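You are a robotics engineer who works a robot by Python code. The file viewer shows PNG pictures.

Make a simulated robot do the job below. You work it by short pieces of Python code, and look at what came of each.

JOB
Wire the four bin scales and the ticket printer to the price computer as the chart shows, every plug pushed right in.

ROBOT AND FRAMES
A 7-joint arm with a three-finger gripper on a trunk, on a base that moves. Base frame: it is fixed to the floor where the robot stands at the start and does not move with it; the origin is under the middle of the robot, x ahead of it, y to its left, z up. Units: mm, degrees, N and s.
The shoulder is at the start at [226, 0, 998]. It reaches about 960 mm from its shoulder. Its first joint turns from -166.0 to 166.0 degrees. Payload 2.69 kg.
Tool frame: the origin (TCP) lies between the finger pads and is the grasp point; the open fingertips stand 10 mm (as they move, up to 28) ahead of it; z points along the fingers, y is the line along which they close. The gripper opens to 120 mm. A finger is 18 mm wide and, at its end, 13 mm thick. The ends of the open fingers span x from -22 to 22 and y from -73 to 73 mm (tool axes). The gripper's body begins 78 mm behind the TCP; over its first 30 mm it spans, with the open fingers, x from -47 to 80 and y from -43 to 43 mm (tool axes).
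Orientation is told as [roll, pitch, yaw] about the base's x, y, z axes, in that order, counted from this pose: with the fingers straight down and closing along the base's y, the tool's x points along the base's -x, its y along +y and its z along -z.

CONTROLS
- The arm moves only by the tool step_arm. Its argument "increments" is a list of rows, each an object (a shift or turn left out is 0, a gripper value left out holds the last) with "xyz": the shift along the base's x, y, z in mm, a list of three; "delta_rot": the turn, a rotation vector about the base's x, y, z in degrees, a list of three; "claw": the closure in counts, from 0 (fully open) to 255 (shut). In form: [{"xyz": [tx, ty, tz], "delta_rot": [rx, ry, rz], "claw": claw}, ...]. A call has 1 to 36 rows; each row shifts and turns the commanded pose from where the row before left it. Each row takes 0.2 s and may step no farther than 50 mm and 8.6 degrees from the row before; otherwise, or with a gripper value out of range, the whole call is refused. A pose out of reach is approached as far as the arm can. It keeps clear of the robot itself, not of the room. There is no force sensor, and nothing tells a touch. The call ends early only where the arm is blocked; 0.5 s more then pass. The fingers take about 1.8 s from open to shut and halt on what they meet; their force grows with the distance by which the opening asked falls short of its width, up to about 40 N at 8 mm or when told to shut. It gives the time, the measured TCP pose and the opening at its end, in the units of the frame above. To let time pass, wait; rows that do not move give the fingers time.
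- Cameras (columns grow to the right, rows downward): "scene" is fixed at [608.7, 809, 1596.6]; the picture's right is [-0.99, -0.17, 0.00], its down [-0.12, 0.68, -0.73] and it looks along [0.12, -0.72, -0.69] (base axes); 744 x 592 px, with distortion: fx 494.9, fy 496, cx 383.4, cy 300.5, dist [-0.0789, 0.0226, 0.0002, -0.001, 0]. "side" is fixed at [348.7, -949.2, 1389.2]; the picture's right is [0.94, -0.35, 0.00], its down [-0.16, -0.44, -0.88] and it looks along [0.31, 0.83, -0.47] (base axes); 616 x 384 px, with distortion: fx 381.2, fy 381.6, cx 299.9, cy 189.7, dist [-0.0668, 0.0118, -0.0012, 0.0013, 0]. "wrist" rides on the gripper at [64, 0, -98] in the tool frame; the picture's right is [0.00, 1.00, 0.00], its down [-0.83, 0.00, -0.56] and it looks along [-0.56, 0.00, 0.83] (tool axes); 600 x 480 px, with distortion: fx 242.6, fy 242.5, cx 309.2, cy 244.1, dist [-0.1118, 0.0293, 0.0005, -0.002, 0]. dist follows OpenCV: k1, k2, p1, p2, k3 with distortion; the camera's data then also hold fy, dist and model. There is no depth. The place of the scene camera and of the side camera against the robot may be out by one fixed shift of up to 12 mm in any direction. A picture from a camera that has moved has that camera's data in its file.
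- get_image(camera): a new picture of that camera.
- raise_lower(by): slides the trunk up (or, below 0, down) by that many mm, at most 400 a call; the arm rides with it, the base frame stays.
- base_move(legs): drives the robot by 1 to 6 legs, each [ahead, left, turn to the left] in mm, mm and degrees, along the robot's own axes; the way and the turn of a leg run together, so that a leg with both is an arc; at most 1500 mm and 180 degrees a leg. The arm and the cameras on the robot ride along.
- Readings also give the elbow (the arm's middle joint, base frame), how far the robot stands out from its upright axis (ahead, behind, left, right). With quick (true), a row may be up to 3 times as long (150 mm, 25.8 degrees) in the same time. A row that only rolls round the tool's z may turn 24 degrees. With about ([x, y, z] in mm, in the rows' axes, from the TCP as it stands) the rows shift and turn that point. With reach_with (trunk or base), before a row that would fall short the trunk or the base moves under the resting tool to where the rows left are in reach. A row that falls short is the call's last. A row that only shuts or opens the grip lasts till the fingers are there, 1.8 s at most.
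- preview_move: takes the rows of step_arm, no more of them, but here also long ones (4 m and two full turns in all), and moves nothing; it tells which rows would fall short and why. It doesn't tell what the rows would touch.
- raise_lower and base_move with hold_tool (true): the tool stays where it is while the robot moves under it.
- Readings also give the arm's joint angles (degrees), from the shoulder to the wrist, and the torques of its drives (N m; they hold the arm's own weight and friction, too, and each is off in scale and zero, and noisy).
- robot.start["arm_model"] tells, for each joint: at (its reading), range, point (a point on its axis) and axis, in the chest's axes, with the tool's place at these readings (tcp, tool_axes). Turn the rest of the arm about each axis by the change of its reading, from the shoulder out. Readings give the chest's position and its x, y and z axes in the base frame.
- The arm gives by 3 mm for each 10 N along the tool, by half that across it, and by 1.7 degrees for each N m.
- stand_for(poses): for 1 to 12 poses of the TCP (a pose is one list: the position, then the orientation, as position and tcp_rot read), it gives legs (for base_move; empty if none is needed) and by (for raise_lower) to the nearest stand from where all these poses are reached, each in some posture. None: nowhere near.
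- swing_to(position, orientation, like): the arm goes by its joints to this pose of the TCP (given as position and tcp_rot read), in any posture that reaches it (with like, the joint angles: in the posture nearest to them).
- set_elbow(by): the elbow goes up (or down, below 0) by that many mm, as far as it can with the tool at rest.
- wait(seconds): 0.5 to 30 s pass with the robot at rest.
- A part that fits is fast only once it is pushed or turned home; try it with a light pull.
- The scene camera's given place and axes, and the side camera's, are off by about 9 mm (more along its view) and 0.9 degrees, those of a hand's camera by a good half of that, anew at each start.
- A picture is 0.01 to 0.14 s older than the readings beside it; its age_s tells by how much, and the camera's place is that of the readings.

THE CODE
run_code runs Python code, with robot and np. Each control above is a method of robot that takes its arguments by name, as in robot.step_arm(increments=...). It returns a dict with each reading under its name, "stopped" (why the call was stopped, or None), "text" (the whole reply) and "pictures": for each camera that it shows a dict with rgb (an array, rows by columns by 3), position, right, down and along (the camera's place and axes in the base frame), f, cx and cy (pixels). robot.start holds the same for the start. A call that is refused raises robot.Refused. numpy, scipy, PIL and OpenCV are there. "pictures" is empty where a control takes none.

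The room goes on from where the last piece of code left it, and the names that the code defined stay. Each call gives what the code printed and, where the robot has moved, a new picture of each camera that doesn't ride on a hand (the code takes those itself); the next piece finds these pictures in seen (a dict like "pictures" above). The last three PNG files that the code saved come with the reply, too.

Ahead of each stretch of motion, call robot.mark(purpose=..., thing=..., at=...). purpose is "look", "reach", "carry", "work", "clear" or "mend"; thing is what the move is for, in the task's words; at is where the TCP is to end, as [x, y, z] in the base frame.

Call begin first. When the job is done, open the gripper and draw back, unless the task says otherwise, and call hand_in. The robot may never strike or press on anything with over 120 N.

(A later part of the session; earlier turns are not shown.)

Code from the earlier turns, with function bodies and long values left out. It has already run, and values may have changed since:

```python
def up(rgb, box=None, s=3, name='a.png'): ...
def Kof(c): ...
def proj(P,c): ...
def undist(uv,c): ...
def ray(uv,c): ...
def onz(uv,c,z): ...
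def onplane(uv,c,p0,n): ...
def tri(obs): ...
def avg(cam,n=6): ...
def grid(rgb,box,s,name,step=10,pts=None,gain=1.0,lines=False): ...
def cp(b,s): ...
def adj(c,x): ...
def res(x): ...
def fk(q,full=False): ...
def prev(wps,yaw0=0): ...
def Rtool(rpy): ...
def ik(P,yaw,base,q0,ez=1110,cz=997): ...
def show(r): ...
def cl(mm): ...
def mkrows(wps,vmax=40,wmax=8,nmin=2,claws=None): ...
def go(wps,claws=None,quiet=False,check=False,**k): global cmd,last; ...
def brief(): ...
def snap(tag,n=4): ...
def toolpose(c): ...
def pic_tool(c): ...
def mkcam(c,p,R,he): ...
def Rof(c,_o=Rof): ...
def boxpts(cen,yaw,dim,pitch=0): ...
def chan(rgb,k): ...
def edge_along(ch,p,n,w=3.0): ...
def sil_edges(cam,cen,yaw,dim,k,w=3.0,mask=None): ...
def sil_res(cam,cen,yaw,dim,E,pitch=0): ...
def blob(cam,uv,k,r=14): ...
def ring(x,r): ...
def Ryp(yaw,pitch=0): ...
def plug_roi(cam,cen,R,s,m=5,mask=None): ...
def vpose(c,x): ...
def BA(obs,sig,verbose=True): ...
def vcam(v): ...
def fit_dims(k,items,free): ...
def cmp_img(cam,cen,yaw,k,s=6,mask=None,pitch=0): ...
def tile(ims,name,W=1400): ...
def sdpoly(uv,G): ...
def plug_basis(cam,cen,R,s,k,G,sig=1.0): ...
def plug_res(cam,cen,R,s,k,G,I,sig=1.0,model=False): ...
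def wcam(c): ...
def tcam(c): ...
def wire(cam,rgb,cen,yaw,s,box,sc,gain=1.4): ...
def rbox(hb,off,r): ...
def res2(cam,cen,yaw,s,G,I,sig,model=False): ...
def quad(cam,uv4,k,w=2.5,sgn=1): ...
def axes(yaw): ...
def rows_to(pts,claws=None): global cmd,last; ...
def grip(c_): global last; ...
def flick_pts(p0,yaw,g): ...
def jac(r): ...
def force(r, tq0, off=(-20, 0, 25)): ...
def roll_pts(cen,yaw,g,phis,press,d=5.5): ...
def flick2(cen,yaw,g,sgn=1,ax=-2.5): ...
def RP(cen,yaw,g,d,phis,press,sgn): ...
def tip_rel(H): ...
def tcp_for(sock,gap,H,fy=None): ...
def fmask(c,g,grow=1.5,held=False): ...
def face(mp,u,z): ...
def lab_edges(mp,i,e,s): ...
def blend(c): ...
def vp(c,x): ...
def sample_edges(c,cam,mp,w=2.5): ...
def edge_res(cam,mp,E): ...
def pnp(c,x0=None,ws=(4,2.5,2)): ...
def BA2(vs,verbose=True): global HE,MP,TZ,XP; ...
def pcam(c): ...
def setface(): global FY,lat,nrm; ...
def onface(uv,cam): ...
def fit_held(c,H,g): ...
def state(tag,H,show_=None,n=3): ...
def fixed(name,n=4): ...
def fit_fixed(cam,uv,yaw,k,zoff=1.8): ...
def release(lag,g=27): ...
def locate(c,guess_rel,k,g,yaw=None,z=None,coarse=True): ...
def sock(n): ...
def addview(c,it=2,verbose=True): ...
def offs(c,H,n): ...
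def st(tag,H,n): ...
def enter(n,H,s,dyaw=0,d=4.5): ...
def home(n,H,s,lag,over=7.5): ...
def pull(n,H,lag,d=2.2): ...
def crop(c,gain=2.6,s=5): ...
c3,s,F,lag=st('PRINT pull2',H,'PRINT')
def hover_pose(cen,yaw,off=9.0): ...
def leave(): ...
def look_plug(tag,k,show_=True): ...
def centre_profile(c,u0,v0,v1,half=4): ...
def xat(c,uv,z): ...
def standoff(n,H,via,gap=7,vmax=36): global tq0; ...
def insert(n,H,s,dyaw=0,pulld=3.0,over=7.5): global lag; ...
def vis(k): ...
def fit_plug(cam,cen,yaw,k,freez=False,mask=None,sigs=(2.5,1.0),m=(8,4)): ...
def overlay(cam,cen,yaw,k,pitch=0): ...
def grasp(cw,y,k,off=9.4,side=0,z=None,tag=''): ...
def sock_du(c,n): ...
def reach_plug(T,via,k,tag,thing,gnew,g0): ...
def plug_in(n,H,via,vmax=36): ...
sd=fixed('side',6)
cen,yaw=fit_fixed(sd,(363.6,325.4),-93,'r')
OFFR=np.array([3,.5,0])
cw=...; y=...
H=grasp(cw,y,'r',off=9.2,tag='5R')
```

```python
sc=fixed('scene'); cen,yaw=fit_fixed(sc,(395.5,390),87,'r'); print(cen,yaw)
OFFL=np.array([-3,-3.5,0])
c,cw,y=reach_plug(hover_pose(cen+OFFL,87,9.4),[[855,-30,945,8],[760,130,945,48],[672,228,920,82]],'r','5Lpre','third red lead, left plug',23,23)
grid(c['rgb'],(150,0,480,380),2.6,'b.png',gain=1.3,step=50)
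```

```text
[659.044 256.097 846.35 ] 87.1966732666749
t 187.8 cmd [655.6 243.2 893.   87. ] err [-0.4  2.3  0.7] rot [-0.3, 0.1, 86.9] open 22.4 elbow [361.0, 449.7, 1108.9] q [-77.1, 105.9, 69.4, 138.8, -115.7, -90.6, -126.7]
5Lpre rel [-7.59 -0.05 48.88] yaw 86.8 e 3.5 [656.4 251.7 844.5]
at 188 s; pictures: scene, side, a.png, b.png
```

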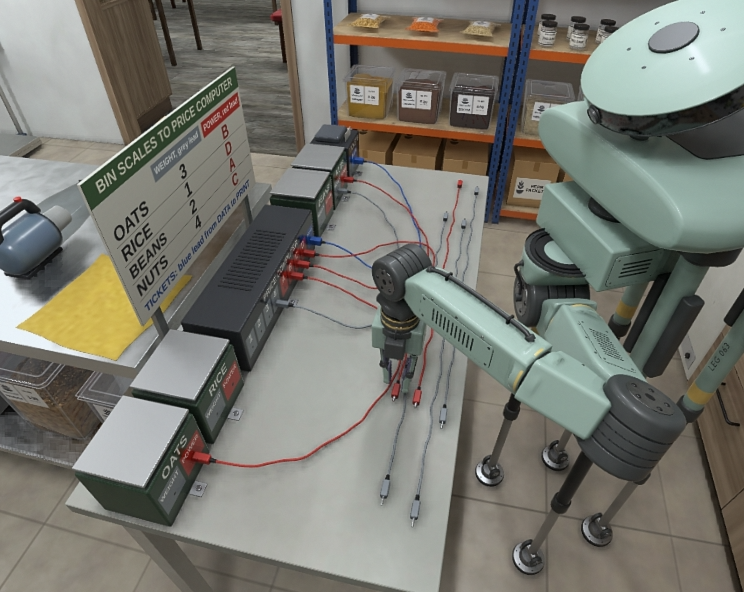

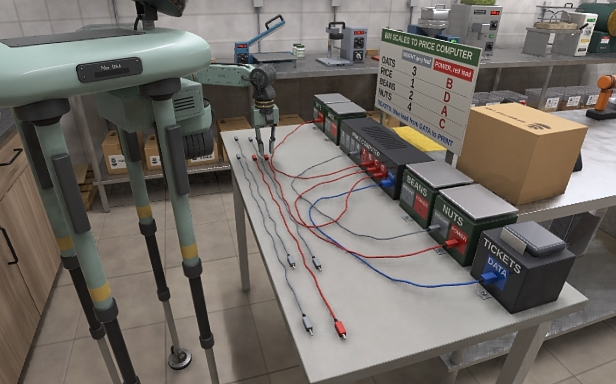

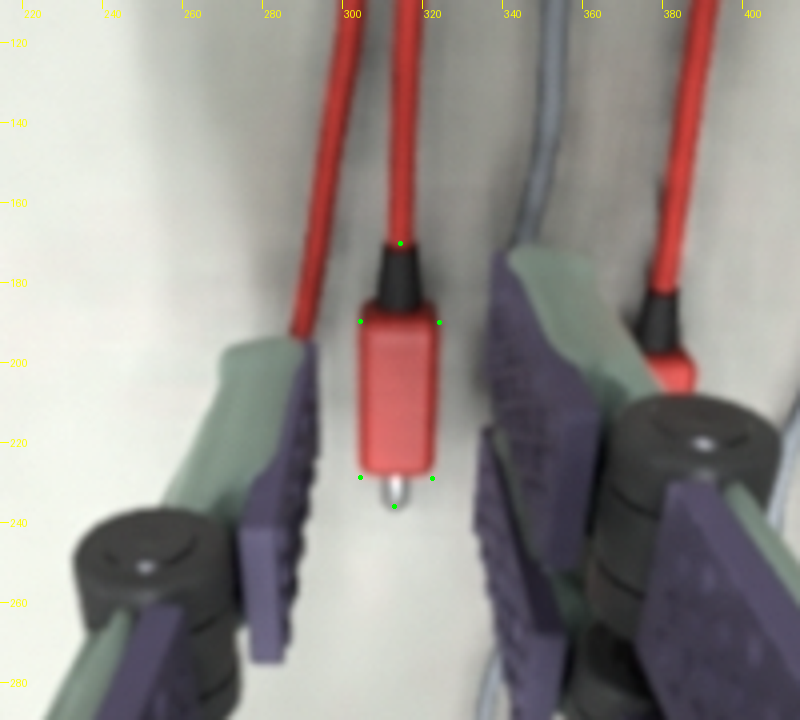

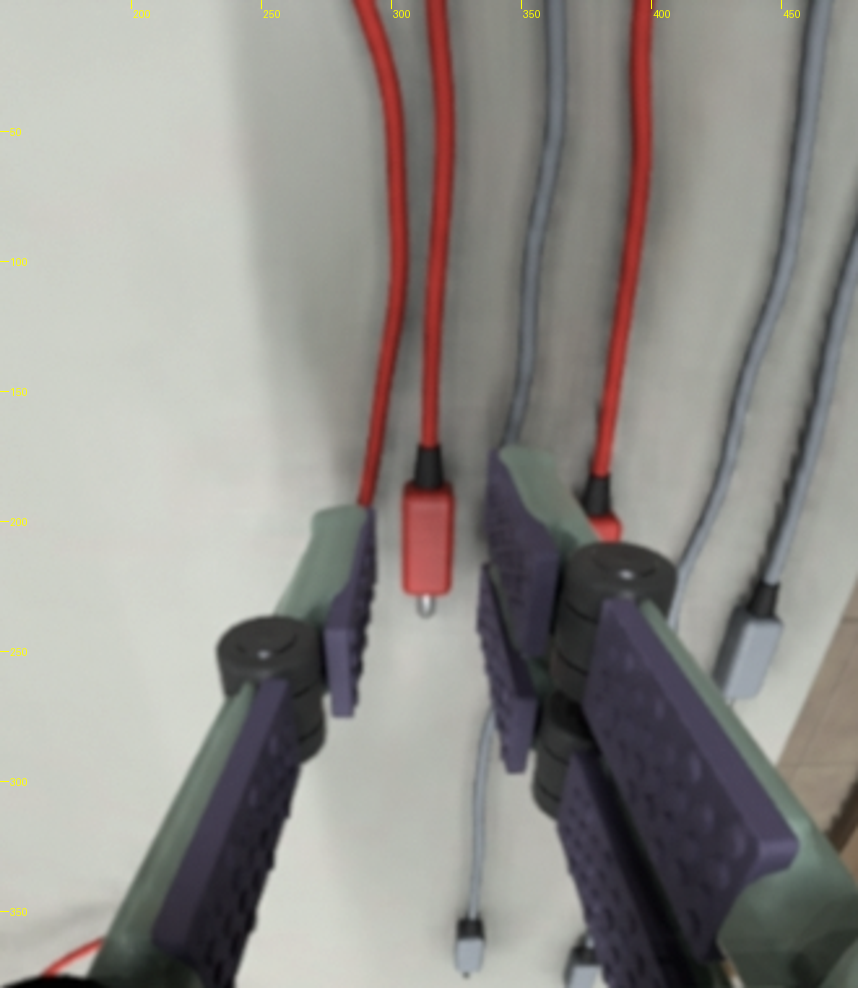

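```python
H=grasp(cw,y,'r',z=872.2,off=9.2,tag='5L')
c,s,ok=plug_in('RICE_P',H,[[662,246,898,80],[770,290,928,35]],vmax=32)
```

```text
grip 13.3 rel [-8.89 -0.33 27.55] dyaw -0.6 e 3.2 zerr -0.2
t 193.0 cmd [904.2 319.8 910.5  -1.9] err [0.4 2.6 0.8] rot [0.3, -0.1, -1.9] open 13.3 elbow [566.4, 422.1, 1069.8] q [-42.4, 100.2, 79.3, 87.8, -99.8, -100.9, -20.3]
RICE_P offset [-6.46  1.25 -0.12] edges 312 x [ 0.18 -0.09 -0.39 -0.1   0.04  0.01]
 socket du -0.1 sleeve shift px -0.5
  RICE_P in depth,du,dz [ 3.12 -0.42  0.18] F [5.5 1.1 2.4] lag 0.7
  RICE_P home depth,du,dz [ 9.58 -0.24  0.16] F [22.2  1.5  1.2] lag 7.2
  RICE_P pull depth,du,dz [ 9.57 -0.25  0.21] F [-2.  -0.8  0. ] lag -2.6
HOLDS
at 196 s; pictures: scene, side, a.png
```

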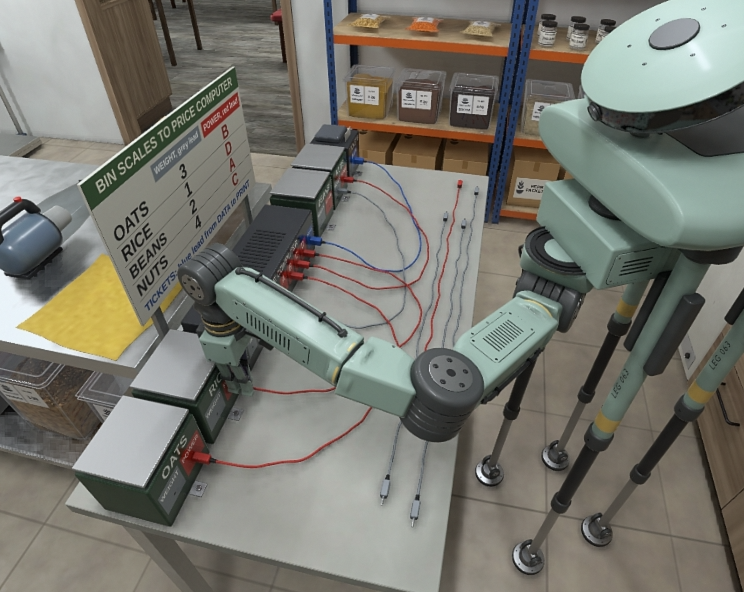

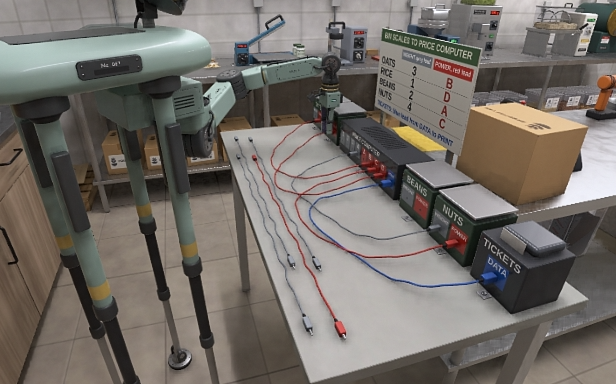

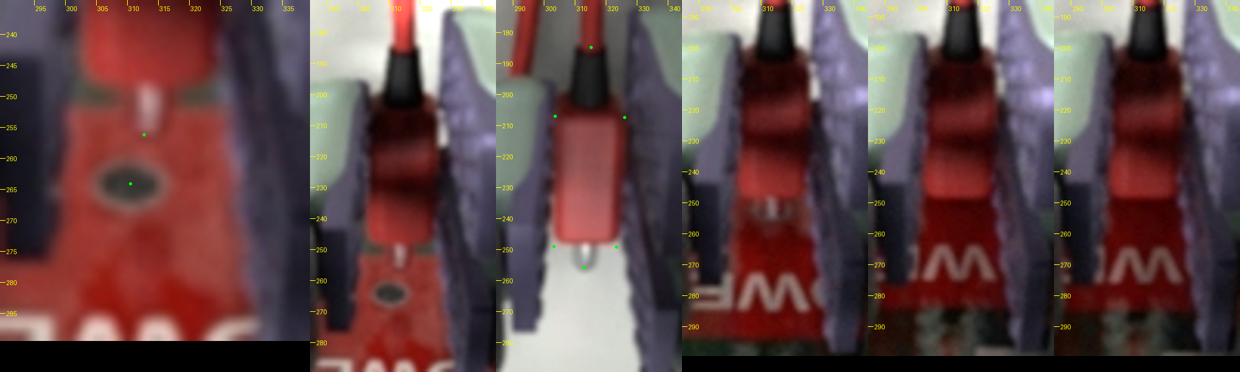

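```python
print(OFFL, OFFR, lag)
cs=fixed('side',4); cn=fixed('scene',4)
a=grid(cs['rgb'],(270,235,360,345),7,None); b=grid(cn['rgb'],(425,170,495,245),9,None)
tile([a,b],'a.png')
```

```text
[-3.  -3.5  0. ] [3.  0.5 0. ] -2.551500085935491
at 196 s; pictures: a.png
```

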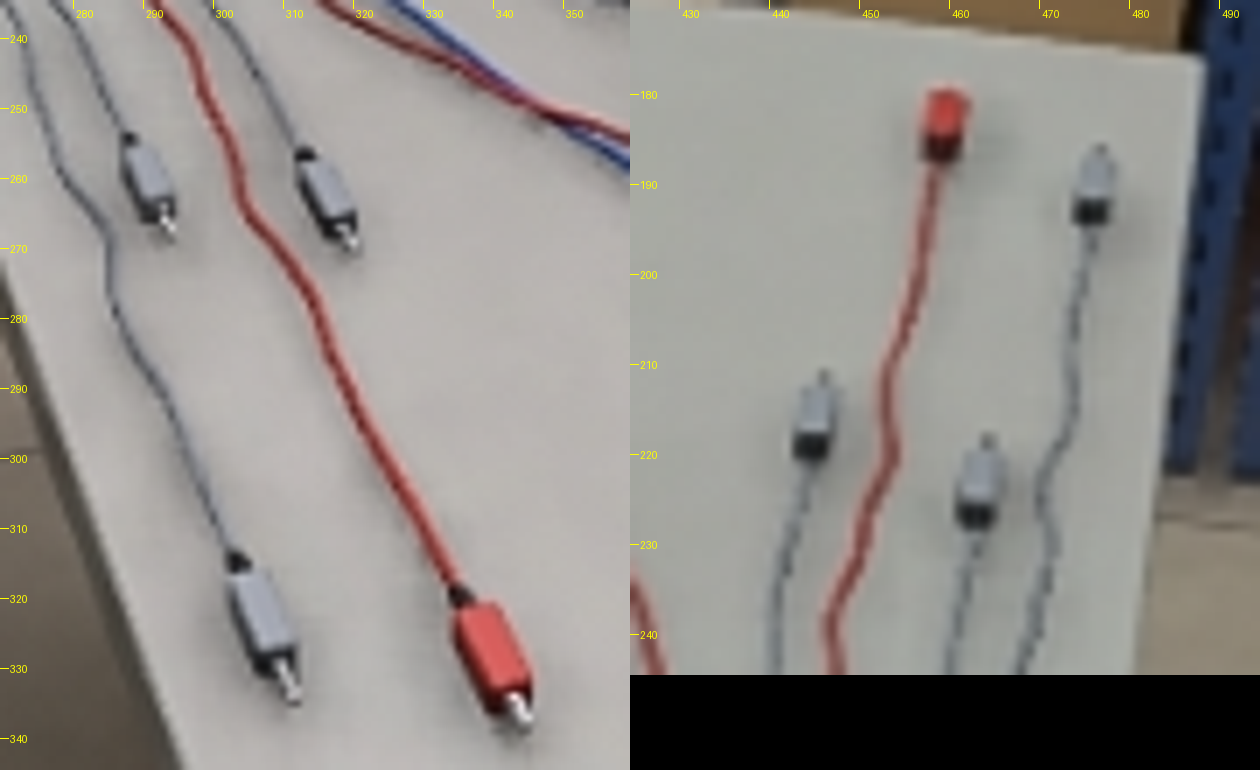

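```python
cen,yw=fit_fixed(cs,(316,263),-93,'g'); print(cen,yw)
cen=cen+np.array([2.5,.5,0]); T=hover_pose(cen,-93,9.4); print(T)
c,cw,y=reach_plug(T,[[862,265,946,-12],[765,-20,950,-52],[640,-285,925,-88]],'g','6R','grey lead, right plug',23,23)
```

```text
[ 607.364 -346.096  845.867] -94.02575086788504
[ 610.356 -336.209  893.     -93.   ]
t 200.9 cmd [ 610.4 -336.2  893.   -93. ] err [-0.4  1.8 -0.6] rot [0.2, -0.2, -92.8] open 23.1 elbow [728.3, 4.2, 1108.3] q [36.4, 107.5, 84.6, 101.9, -108.0, -91.6, -21.4]
6R rel [-11.59  -1.11  48.43] yaw -92.3 e 1.7 [ 609.4 -345.7  844.1]
at 201 s; pictures: scene, side, a.png
```

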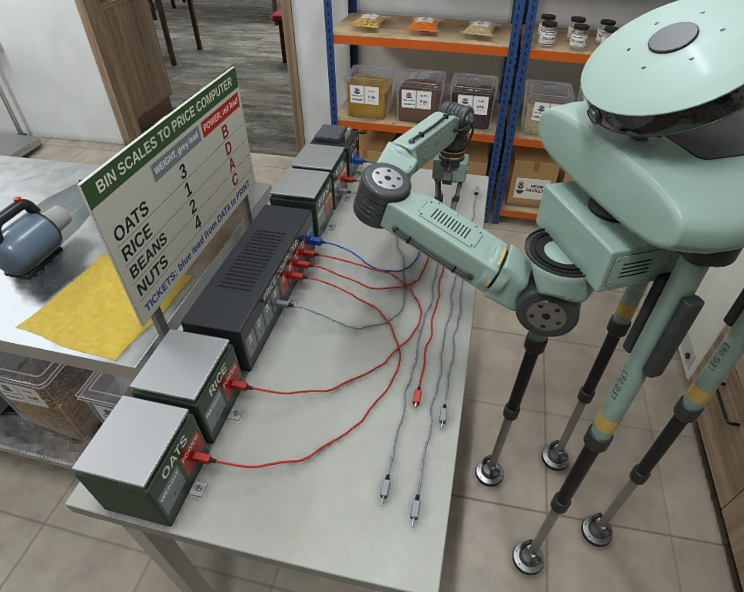

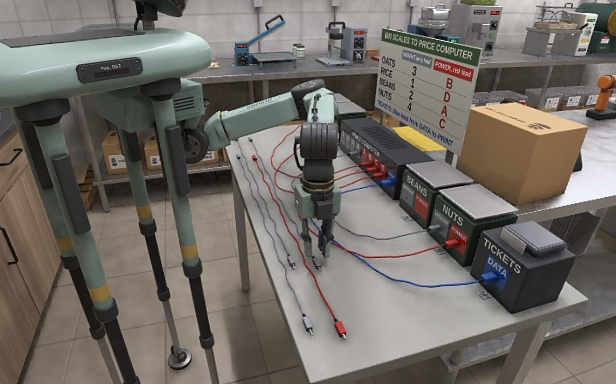

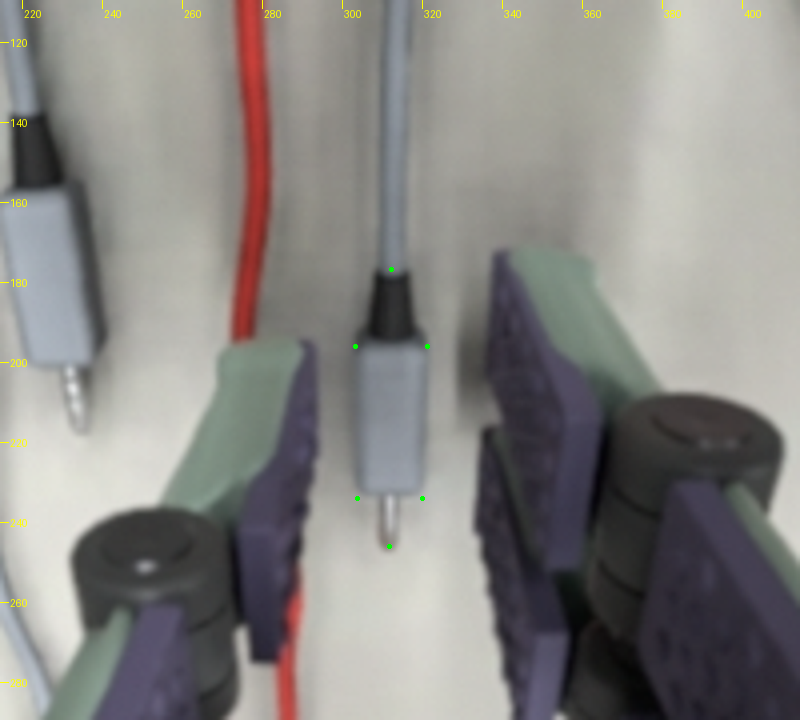

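```python
H=grasp(cw,y,'g',z=871.7,off=9.2,tag='6R')
c,s,ok=plug_in('3',H,[[613,-331,898,-86],[705,-290,937,-35],[808,-150,946,12],[855,30,943,17],[872,136,926,3]],vmax=38)
```

```text
grip 11.9 rel [-10.79   0.08  27.53] dyaw -0.2 e 1.8 zerr -0.3
t 208.4 cmd [890.2 144.  910.4  -2.3] err [ 0.9  0.7 -0.4] rot [0.0, -0.2, -2.4] open 11.9 elbow [624.6, 379.3, 1083.5] q [-30.9, 102.1, 78.4, 100.4, -104.1, -98.8, -44.4]
3 offset [-6.52  0.44 -0.12] edges 326 x [-0.23 -0.08  0.   -0.07 -0.08 -0.04]
 socket du 0.11 sleeve shift px -0.18
  3 in depth,du,dz [3.36 0.87 0.67] F [ 2.7 -0.  -1.6] lag 0.7
  3 home depth,du,dz [13.38  0.75  0.6 ] F [21.9 -1.4 -1.7] lag 7.3
  3 pull depth,du,dz [13.33  0.72  0.74] F [-5.2 -1.2  0. ] lag -2.2
HOLDS
at 212 s; pictures: scene, side, a.png
```

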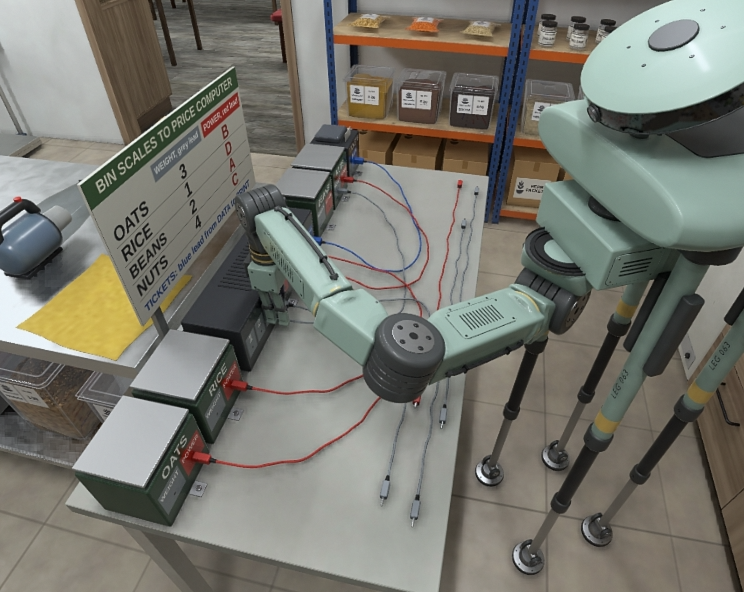

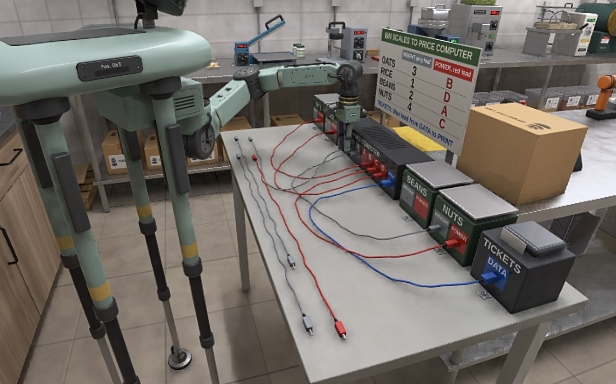

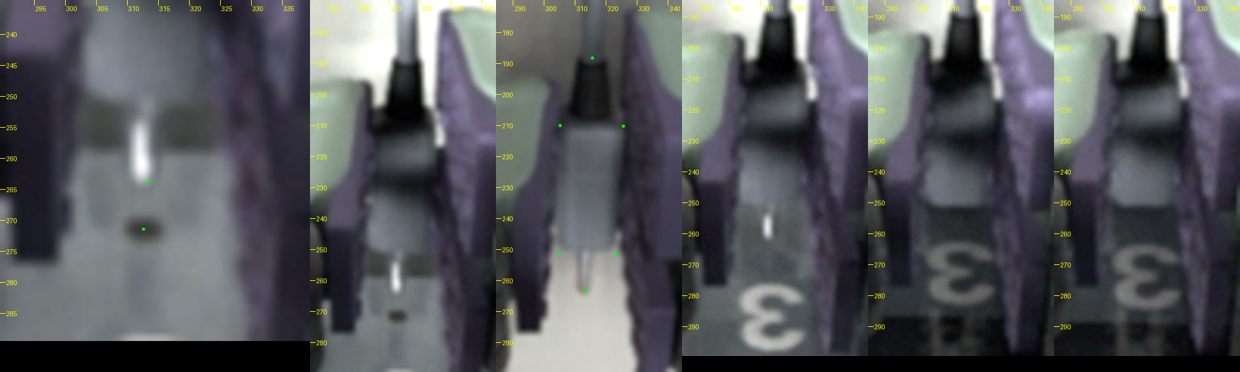

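```python
cn=fixed('scene',4)
cen,yw=fit_fixed(cn,(384.5,488),87,'g'); print(cen,yw)
cen=cen+OFFL; T=hover_pose(cen,87,9.4); print(T)
assert np.linalg.norm(cen[:2]-[644.7,444.1])<8
c,cw,y=reach_plug(T,[[850,185,944,14],[700,380,930,72]],'g','6L','grey lead, left plug',23,23)
```

```text
[648.167 450.639 845.864] 87.20112395360646
[644.675 437.752 893.     87.   ]
t 215.6 cmd [644.7 437.8 893.   87. ] err [ 0.9  1.  -0.7] rot [-0.2, 0.0, 86.9] open 23.0 elbow [288.2, 443.4, 1071.4] q [-88.8, 100.9, 75.7, 117.7, -106.4, -97.2, -93.2]
6L rel [-8.11  0.98 48.67] yaw 87.3 e 1.6 [644.8 446.5 844.1]
at 216 s; pictures: scene, side, a.png
```

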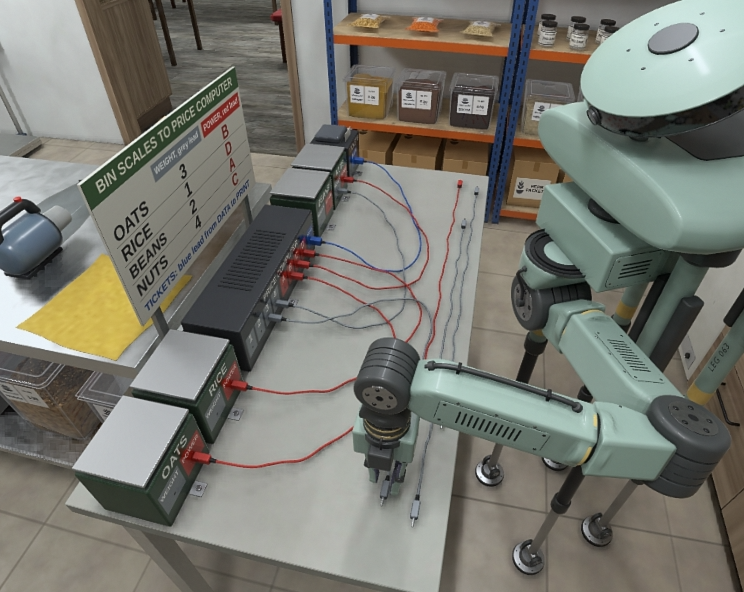

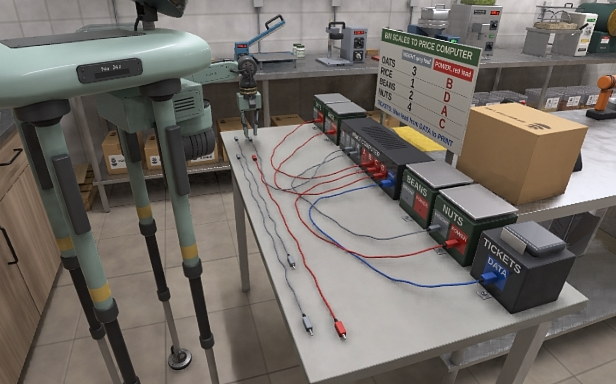

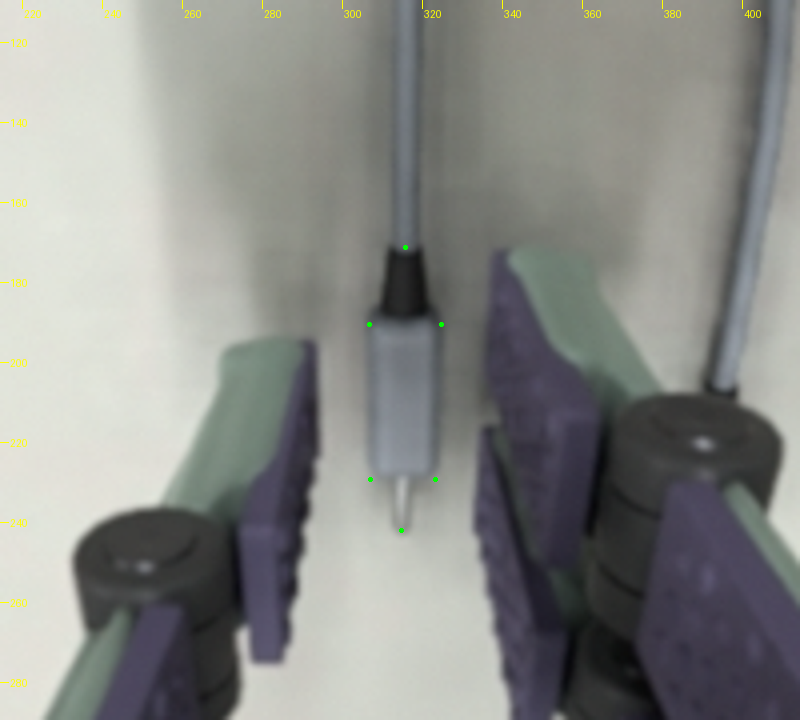

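```python
H=grasp(cw,y,'g',off=9.3,tag='6L')
c,s,ok=plug_in('OATS_W',H,[[650,442,896,80],[770,500,926,35]],vmax=32)
```

```text
grip 11.9 rel [-8.6  -0.03 25.31] dyaw 0.5 e 1.9 zerr -0.6
t 221.0 cmd [909.3 530.3 908.2  -3. ] err [ 0.6  1.7 -1.8] rot [0.0, 0.0, -2.9] open 11.9 elbow [576.9, 415.3, 1071.0] q [-40.6, 101.4, 85.2, 51.2, -96.0, -100.9, 16.4]
OATS_W offset [-6.6   1.19 -0.36] edges 159 x [-0.2   0.23  0.07 -0.04 -0.01 -0.04]
 socket du 0.09 sleeve shift px -0.72
  OATS_W in depth,du,dz [2.95 0.48 0.48] F [ 1.2 -1.1  0.5] lag 1.0
  OATS_W home depth,du,dz [13.99  0.41  0.2 ] F [18.5  4.7  1.6] lag 7.1
  OATS_W pull depth,du,dz [13.81  0.52  0.38] F [-3.2 -3.6  0.5] lag -2.6
HOLDS
at 224 s; pictures: scene, side, a.png
```

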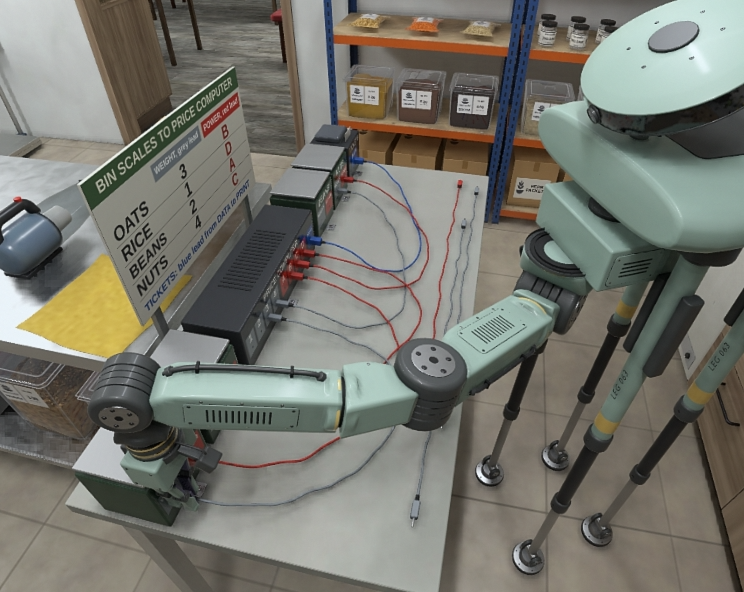

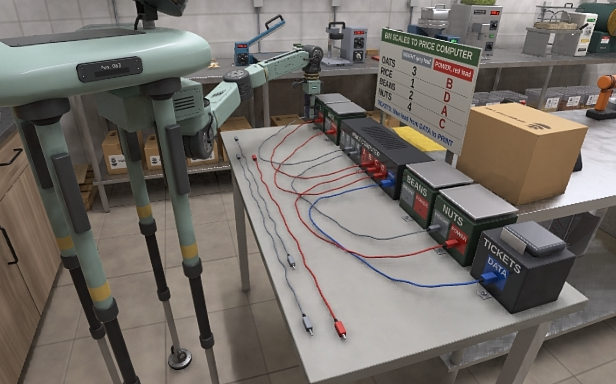

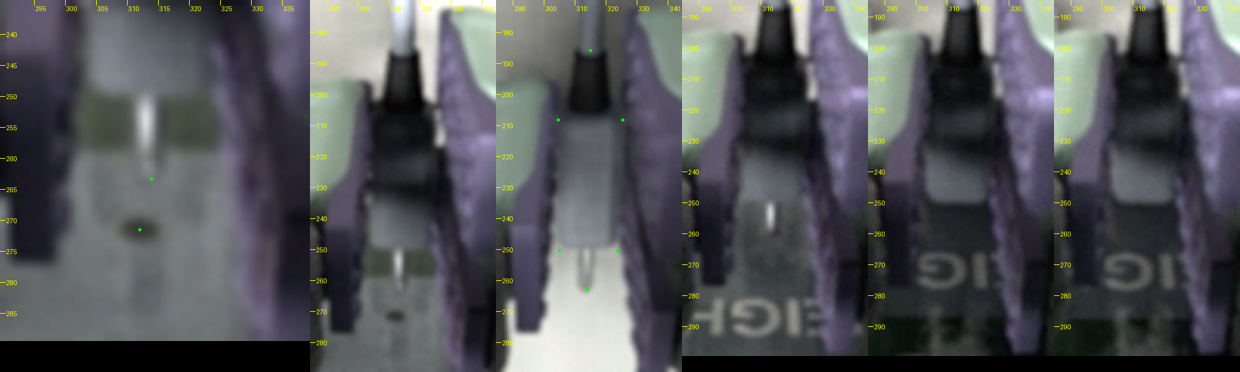

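```python
cs=fixed('side',5)
pts=proj([[616,260,846],[593.2,470.2,846],[565,292,846]],cs); print(pts)
grid(cs['rgb'],(225,125,305,195),12,'a.png',pts=pts)
print(fit_fixed(cs,pts[0],87,'r'))
```

```text
[[253.285 157.798]
 [234.893 138.429]
 [237.124 156.292]]
(array([618.112, 260.58 , 846.359]), np.float64(87.12831733995976))
at 224 s; pictures: a.png
```

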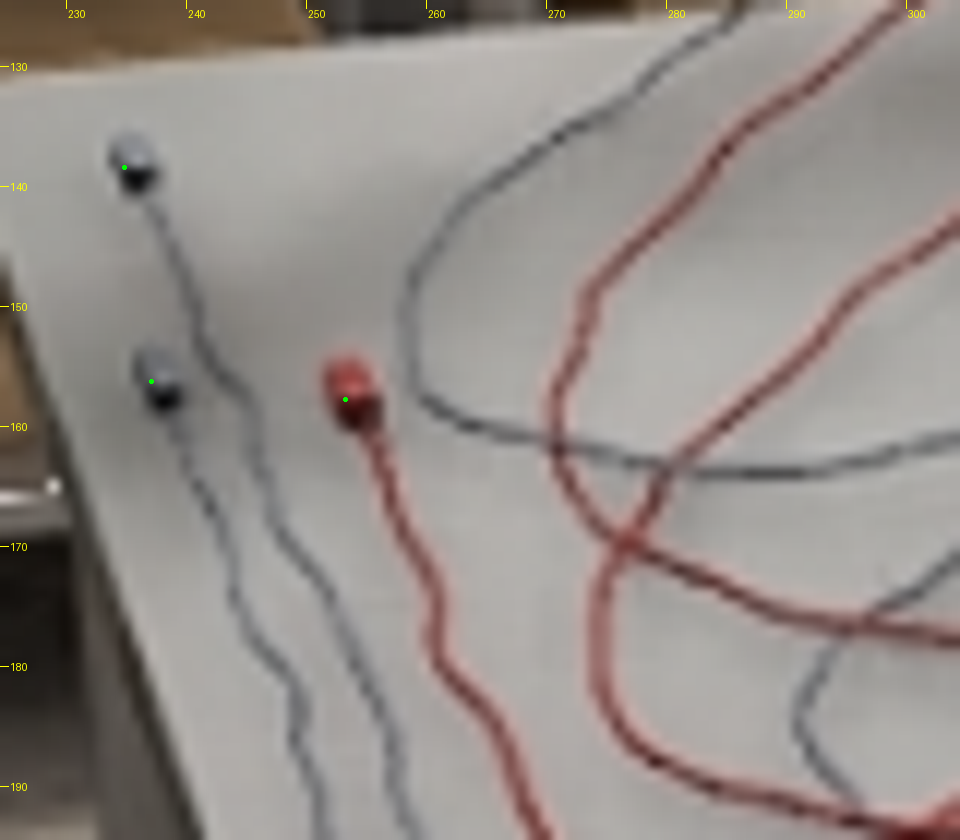

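```python
T=hover_pose([616,261.5,845],87,9.4); print(T)
c,cw,y=reach_plug(T,[[852,492,942,14],[680,305,932,72]],'r','7L','red lead, left plug',23,23)
```

```text
[615.508 252.113 893.     87.   ]
t 228.4 cmd [615.5 252.1 893.   87. ] err [0.5 1.4 0.5] rot [0.0, -0.2, 87.0] open 23.2 elbow [306.3, 435.4, 1119.1] q [-86.2, 107.7, 66.9, 143.5, -118.5, -88.9, -122.7]
7L rel [-6.57  1.14 48.78] yaw 86.6 e 3.5 [615.4 259.9 844.6]
at 228 s; pictures: scene, side, a.png
```

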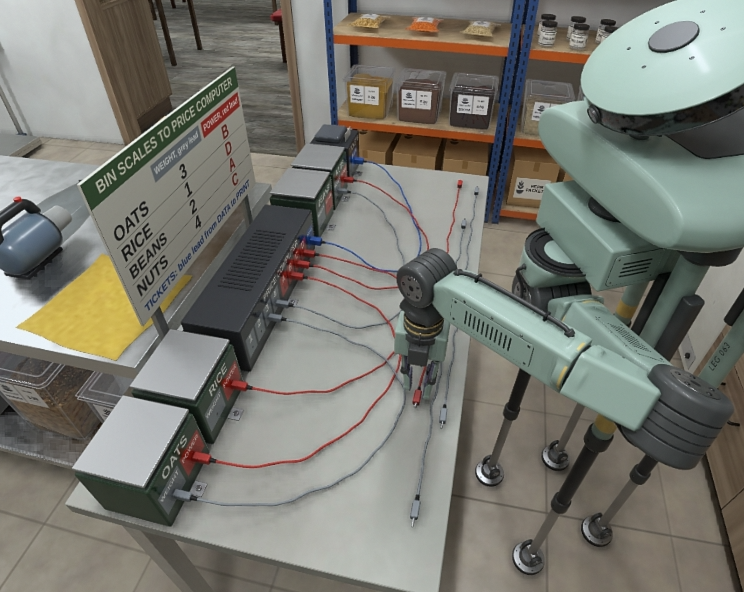

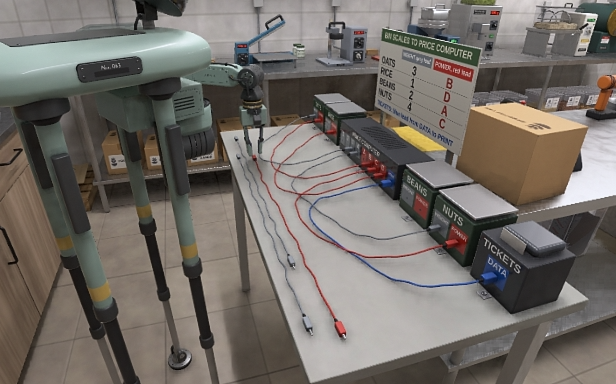

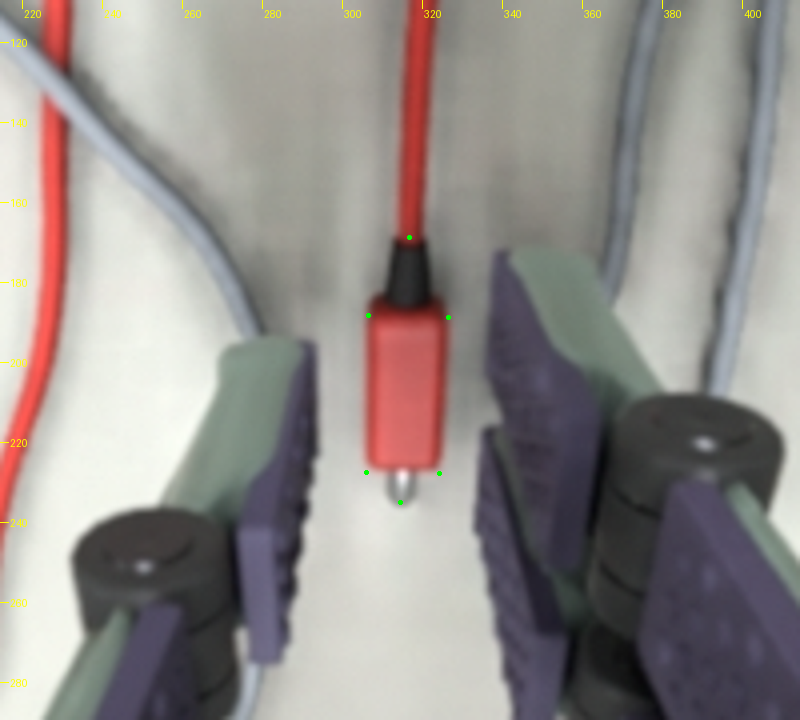

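```python
H=grasp(cw,y,'r',z=872.2,off=9.6,tag='7L')
c,s,ok=plug_in('A',H,[[620,250,899,81],[715,228,933,35],[815,168,942,-12],[866,98,937,-18],[872,57,925,-5]],vmax=34)
```

```text
grip 13.3 rel [-9.43 -0.32 27.79] dyaw -0.6 e 3.3 zerr 0.4
t 235.0 cmd [891.9  52.2 910.7  -1.9] err [0.2 1.8 0. ] rot [-0.1, -0.1, -2.1] open 13.3 elbow [662.7, 330.8, 1099.2] q [-20.6, 105.4, 81.2, 99.7, -106.7, -95.7, -54.1]
A offset [-6.94  1.39  0.79] edges 342 x [-0.14  0.8   0.67  0.01 -0.08  0.09]
 socket du -0.15 sleeve shift px -0.51
  A in depth,du,dz [ 2.74 -0.51  0.14] F [ 4.3 -1.7  0.2] lag 1.6
  A home depth,du,dz [ 9.63 -0.49 -0.05] F [19.9 -3.7 -2.7] lag 6.9
  A pull depth,du,dz [ 9.64 -0.42  0.2 ] F [-4.7 -0.6 -0.5] lag -2.3
HOLDS
at 238 s; pictures: scene, side, a.png
```

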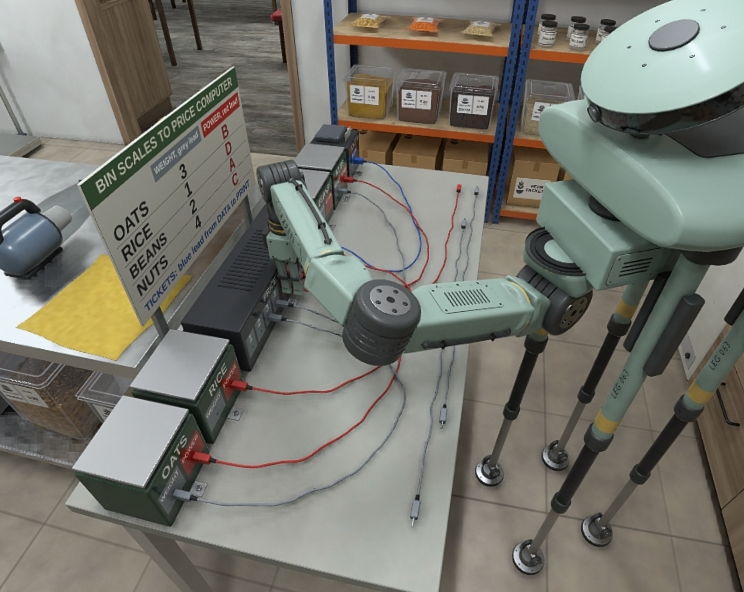

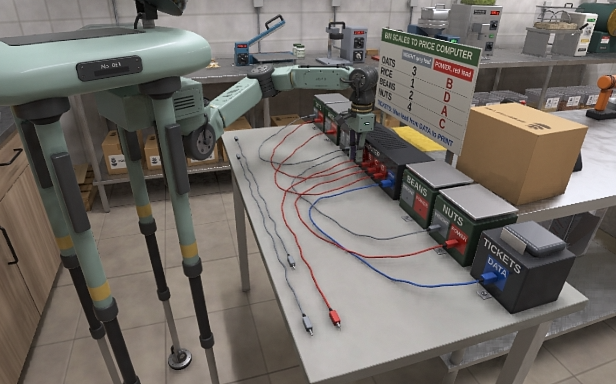

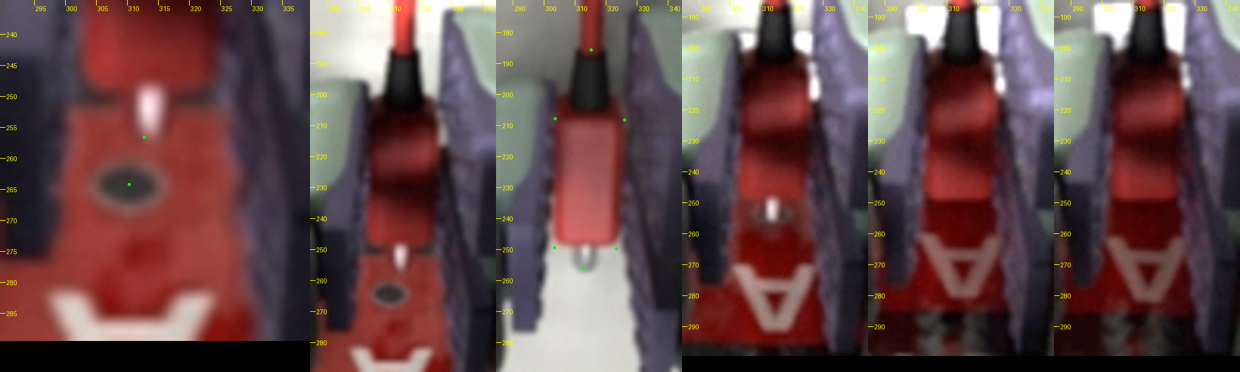

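```python
cs=fixed('side',5)
cen,yw=fit_fixed(cs,(334.5,317),-93,'r'); print(cen,yw)
assert np.linalg.norm(cen[:2]-[581,-505])<25 and abs(yw+93)<8
cen=cen+np.array([2.3,.5,0]); T=hover_pose(cen,-93,9.4); print(T)
c,cw,y=reach_plug(T,[[848,5,945,-12],[735,-250,948,-58],[612,-448,923,-89]],'r','7R','red lead, right plug',23,23)
```

```text
[ 578.724 -503.169  846.358] -92.52736142463881
[ 581.516 -493.282  893.     -93.   ]
t 242.3 cmd [ 581.5 -493.3  893.   -93. ] err [0.4 0.9 0. ] rot [-0.3, 0.0, -92.8] open 23.4 elbow [648.1, -139.8, 1082.3] q [64.2, 102.6, 88.2, 66.1, -101.0, -96.6, -13.2]
7R rel [-11.36   0.13  48.53] yaw -92.0 e 2.4 [ 581.2 -504.1  844.6]
at 242 s; pictures: scene, side, a.png
```

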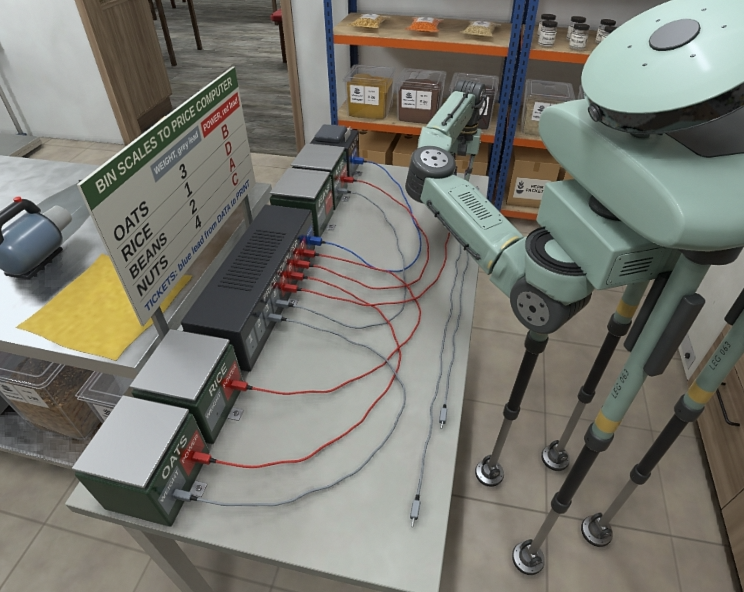

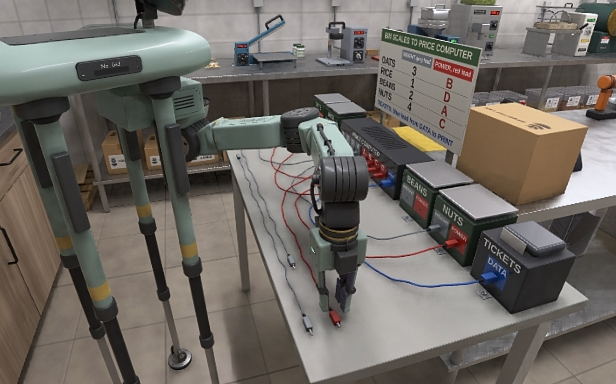

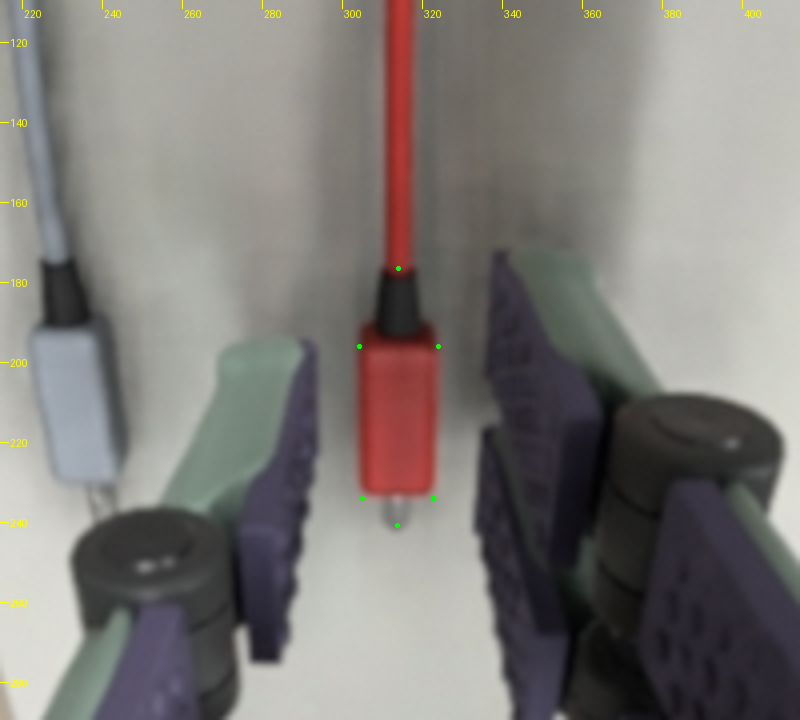

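```python
H=grasp(cw,y,'r',off=8.8,tag='7R')
c,s,ok=plug_in('BEANS_P',H,[[586,-492,896,-86],[700,-462,932,-42],[808,-368,937,2],[851,-290,922,1]],vmax=34)
```

```text
grip 13.2 rel [-9.49 -0.22 25.11] dyaw -0.3 e 2.1 zerr 0.2
t 248.5 cmd [ 877.4 -279.6  908.    -2.2] err [ 1.5  1.3 -0.6] rot [0.0, -0.1, -1.9] open 13.2 elbow [743.0, 54.0, 1101.2] q [28.3, 106.4, 90.7, 69.1, -105.5, -95.1, -71.1]
BEANS_P offset [-5.75  1.36 -0.17] edges 244 x [ 0.24  0.4  -0.18 -0.04 -0.01 -0.  ]
 socket du -0.03 sleeve shift px -0.01
  BEANS_P in depth,du,dz [2.68 0.26 0.13] F [ 3.4 -2.   2.1] lag 0.5
  BEANS_P home depth,du,dz [9.53 0.16 0.08] F [18.6 -6.1  0.1] lag 7.2
  BEANS_P pull depth,du,dz [9.53 0.2  0.19] F [-3.6  0.5  2.5] lag -2.6
HOLDS
at 252 s; pictures: scene, side, a.png
```

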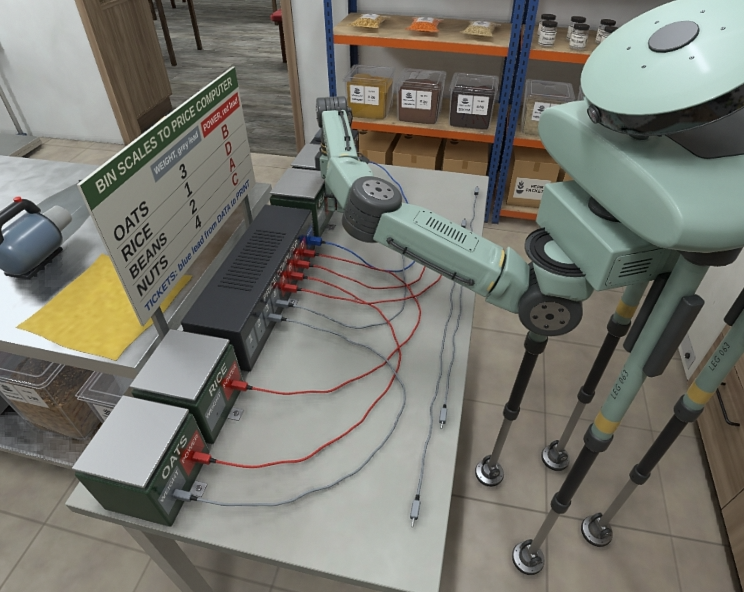

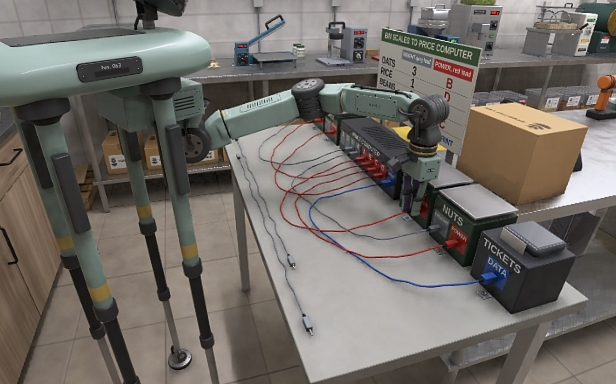

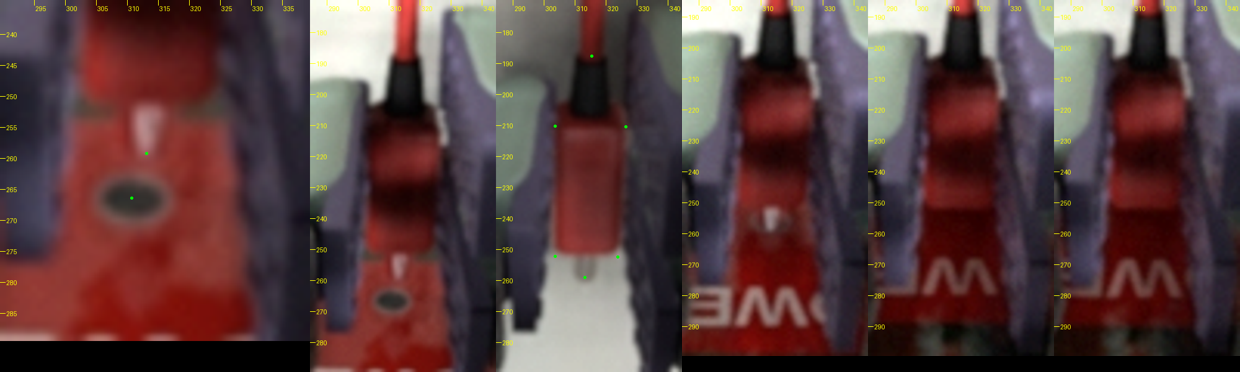

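```python
cn=fixed('scene',4)
cen,yw=fit_fixed(cn,(415,509),87,'g'); print(cen,yw)
cen=cen+np.array([-3.3,-4,0]); T=hover_pose(cen,87,9.4); print(T)
assert np.linalg.norm(cen[:2]-[593.2,470.2])<8
c,cw,y=reach_plug(T,[[842,-232,945,5],[755,100,950,45],[628,402,928,82]],'g','8L','grey lead, left plug',23,23)
```

```text
[596.899 475.588 845.849] 86.63329002995864
[593.107 462.201 893.     87.   ]
t 256.9 cmd [593.1 462.2 893.   87. ] err [-0.7  1.9  0.8] rot [-0.2, 0.0, 87.1] open 23.3 elbow [236.1, 421.8, 1074.4] q [-97.6, 100.8, 75.4, 119.1, -106.6, -96.9, -85.9]
8L rel [-6.66  0.89 49.92] yaw 87.7 e 1.8 [593.1 471.  844. ]
at 257 s; pictures: scene, side, a.png
```

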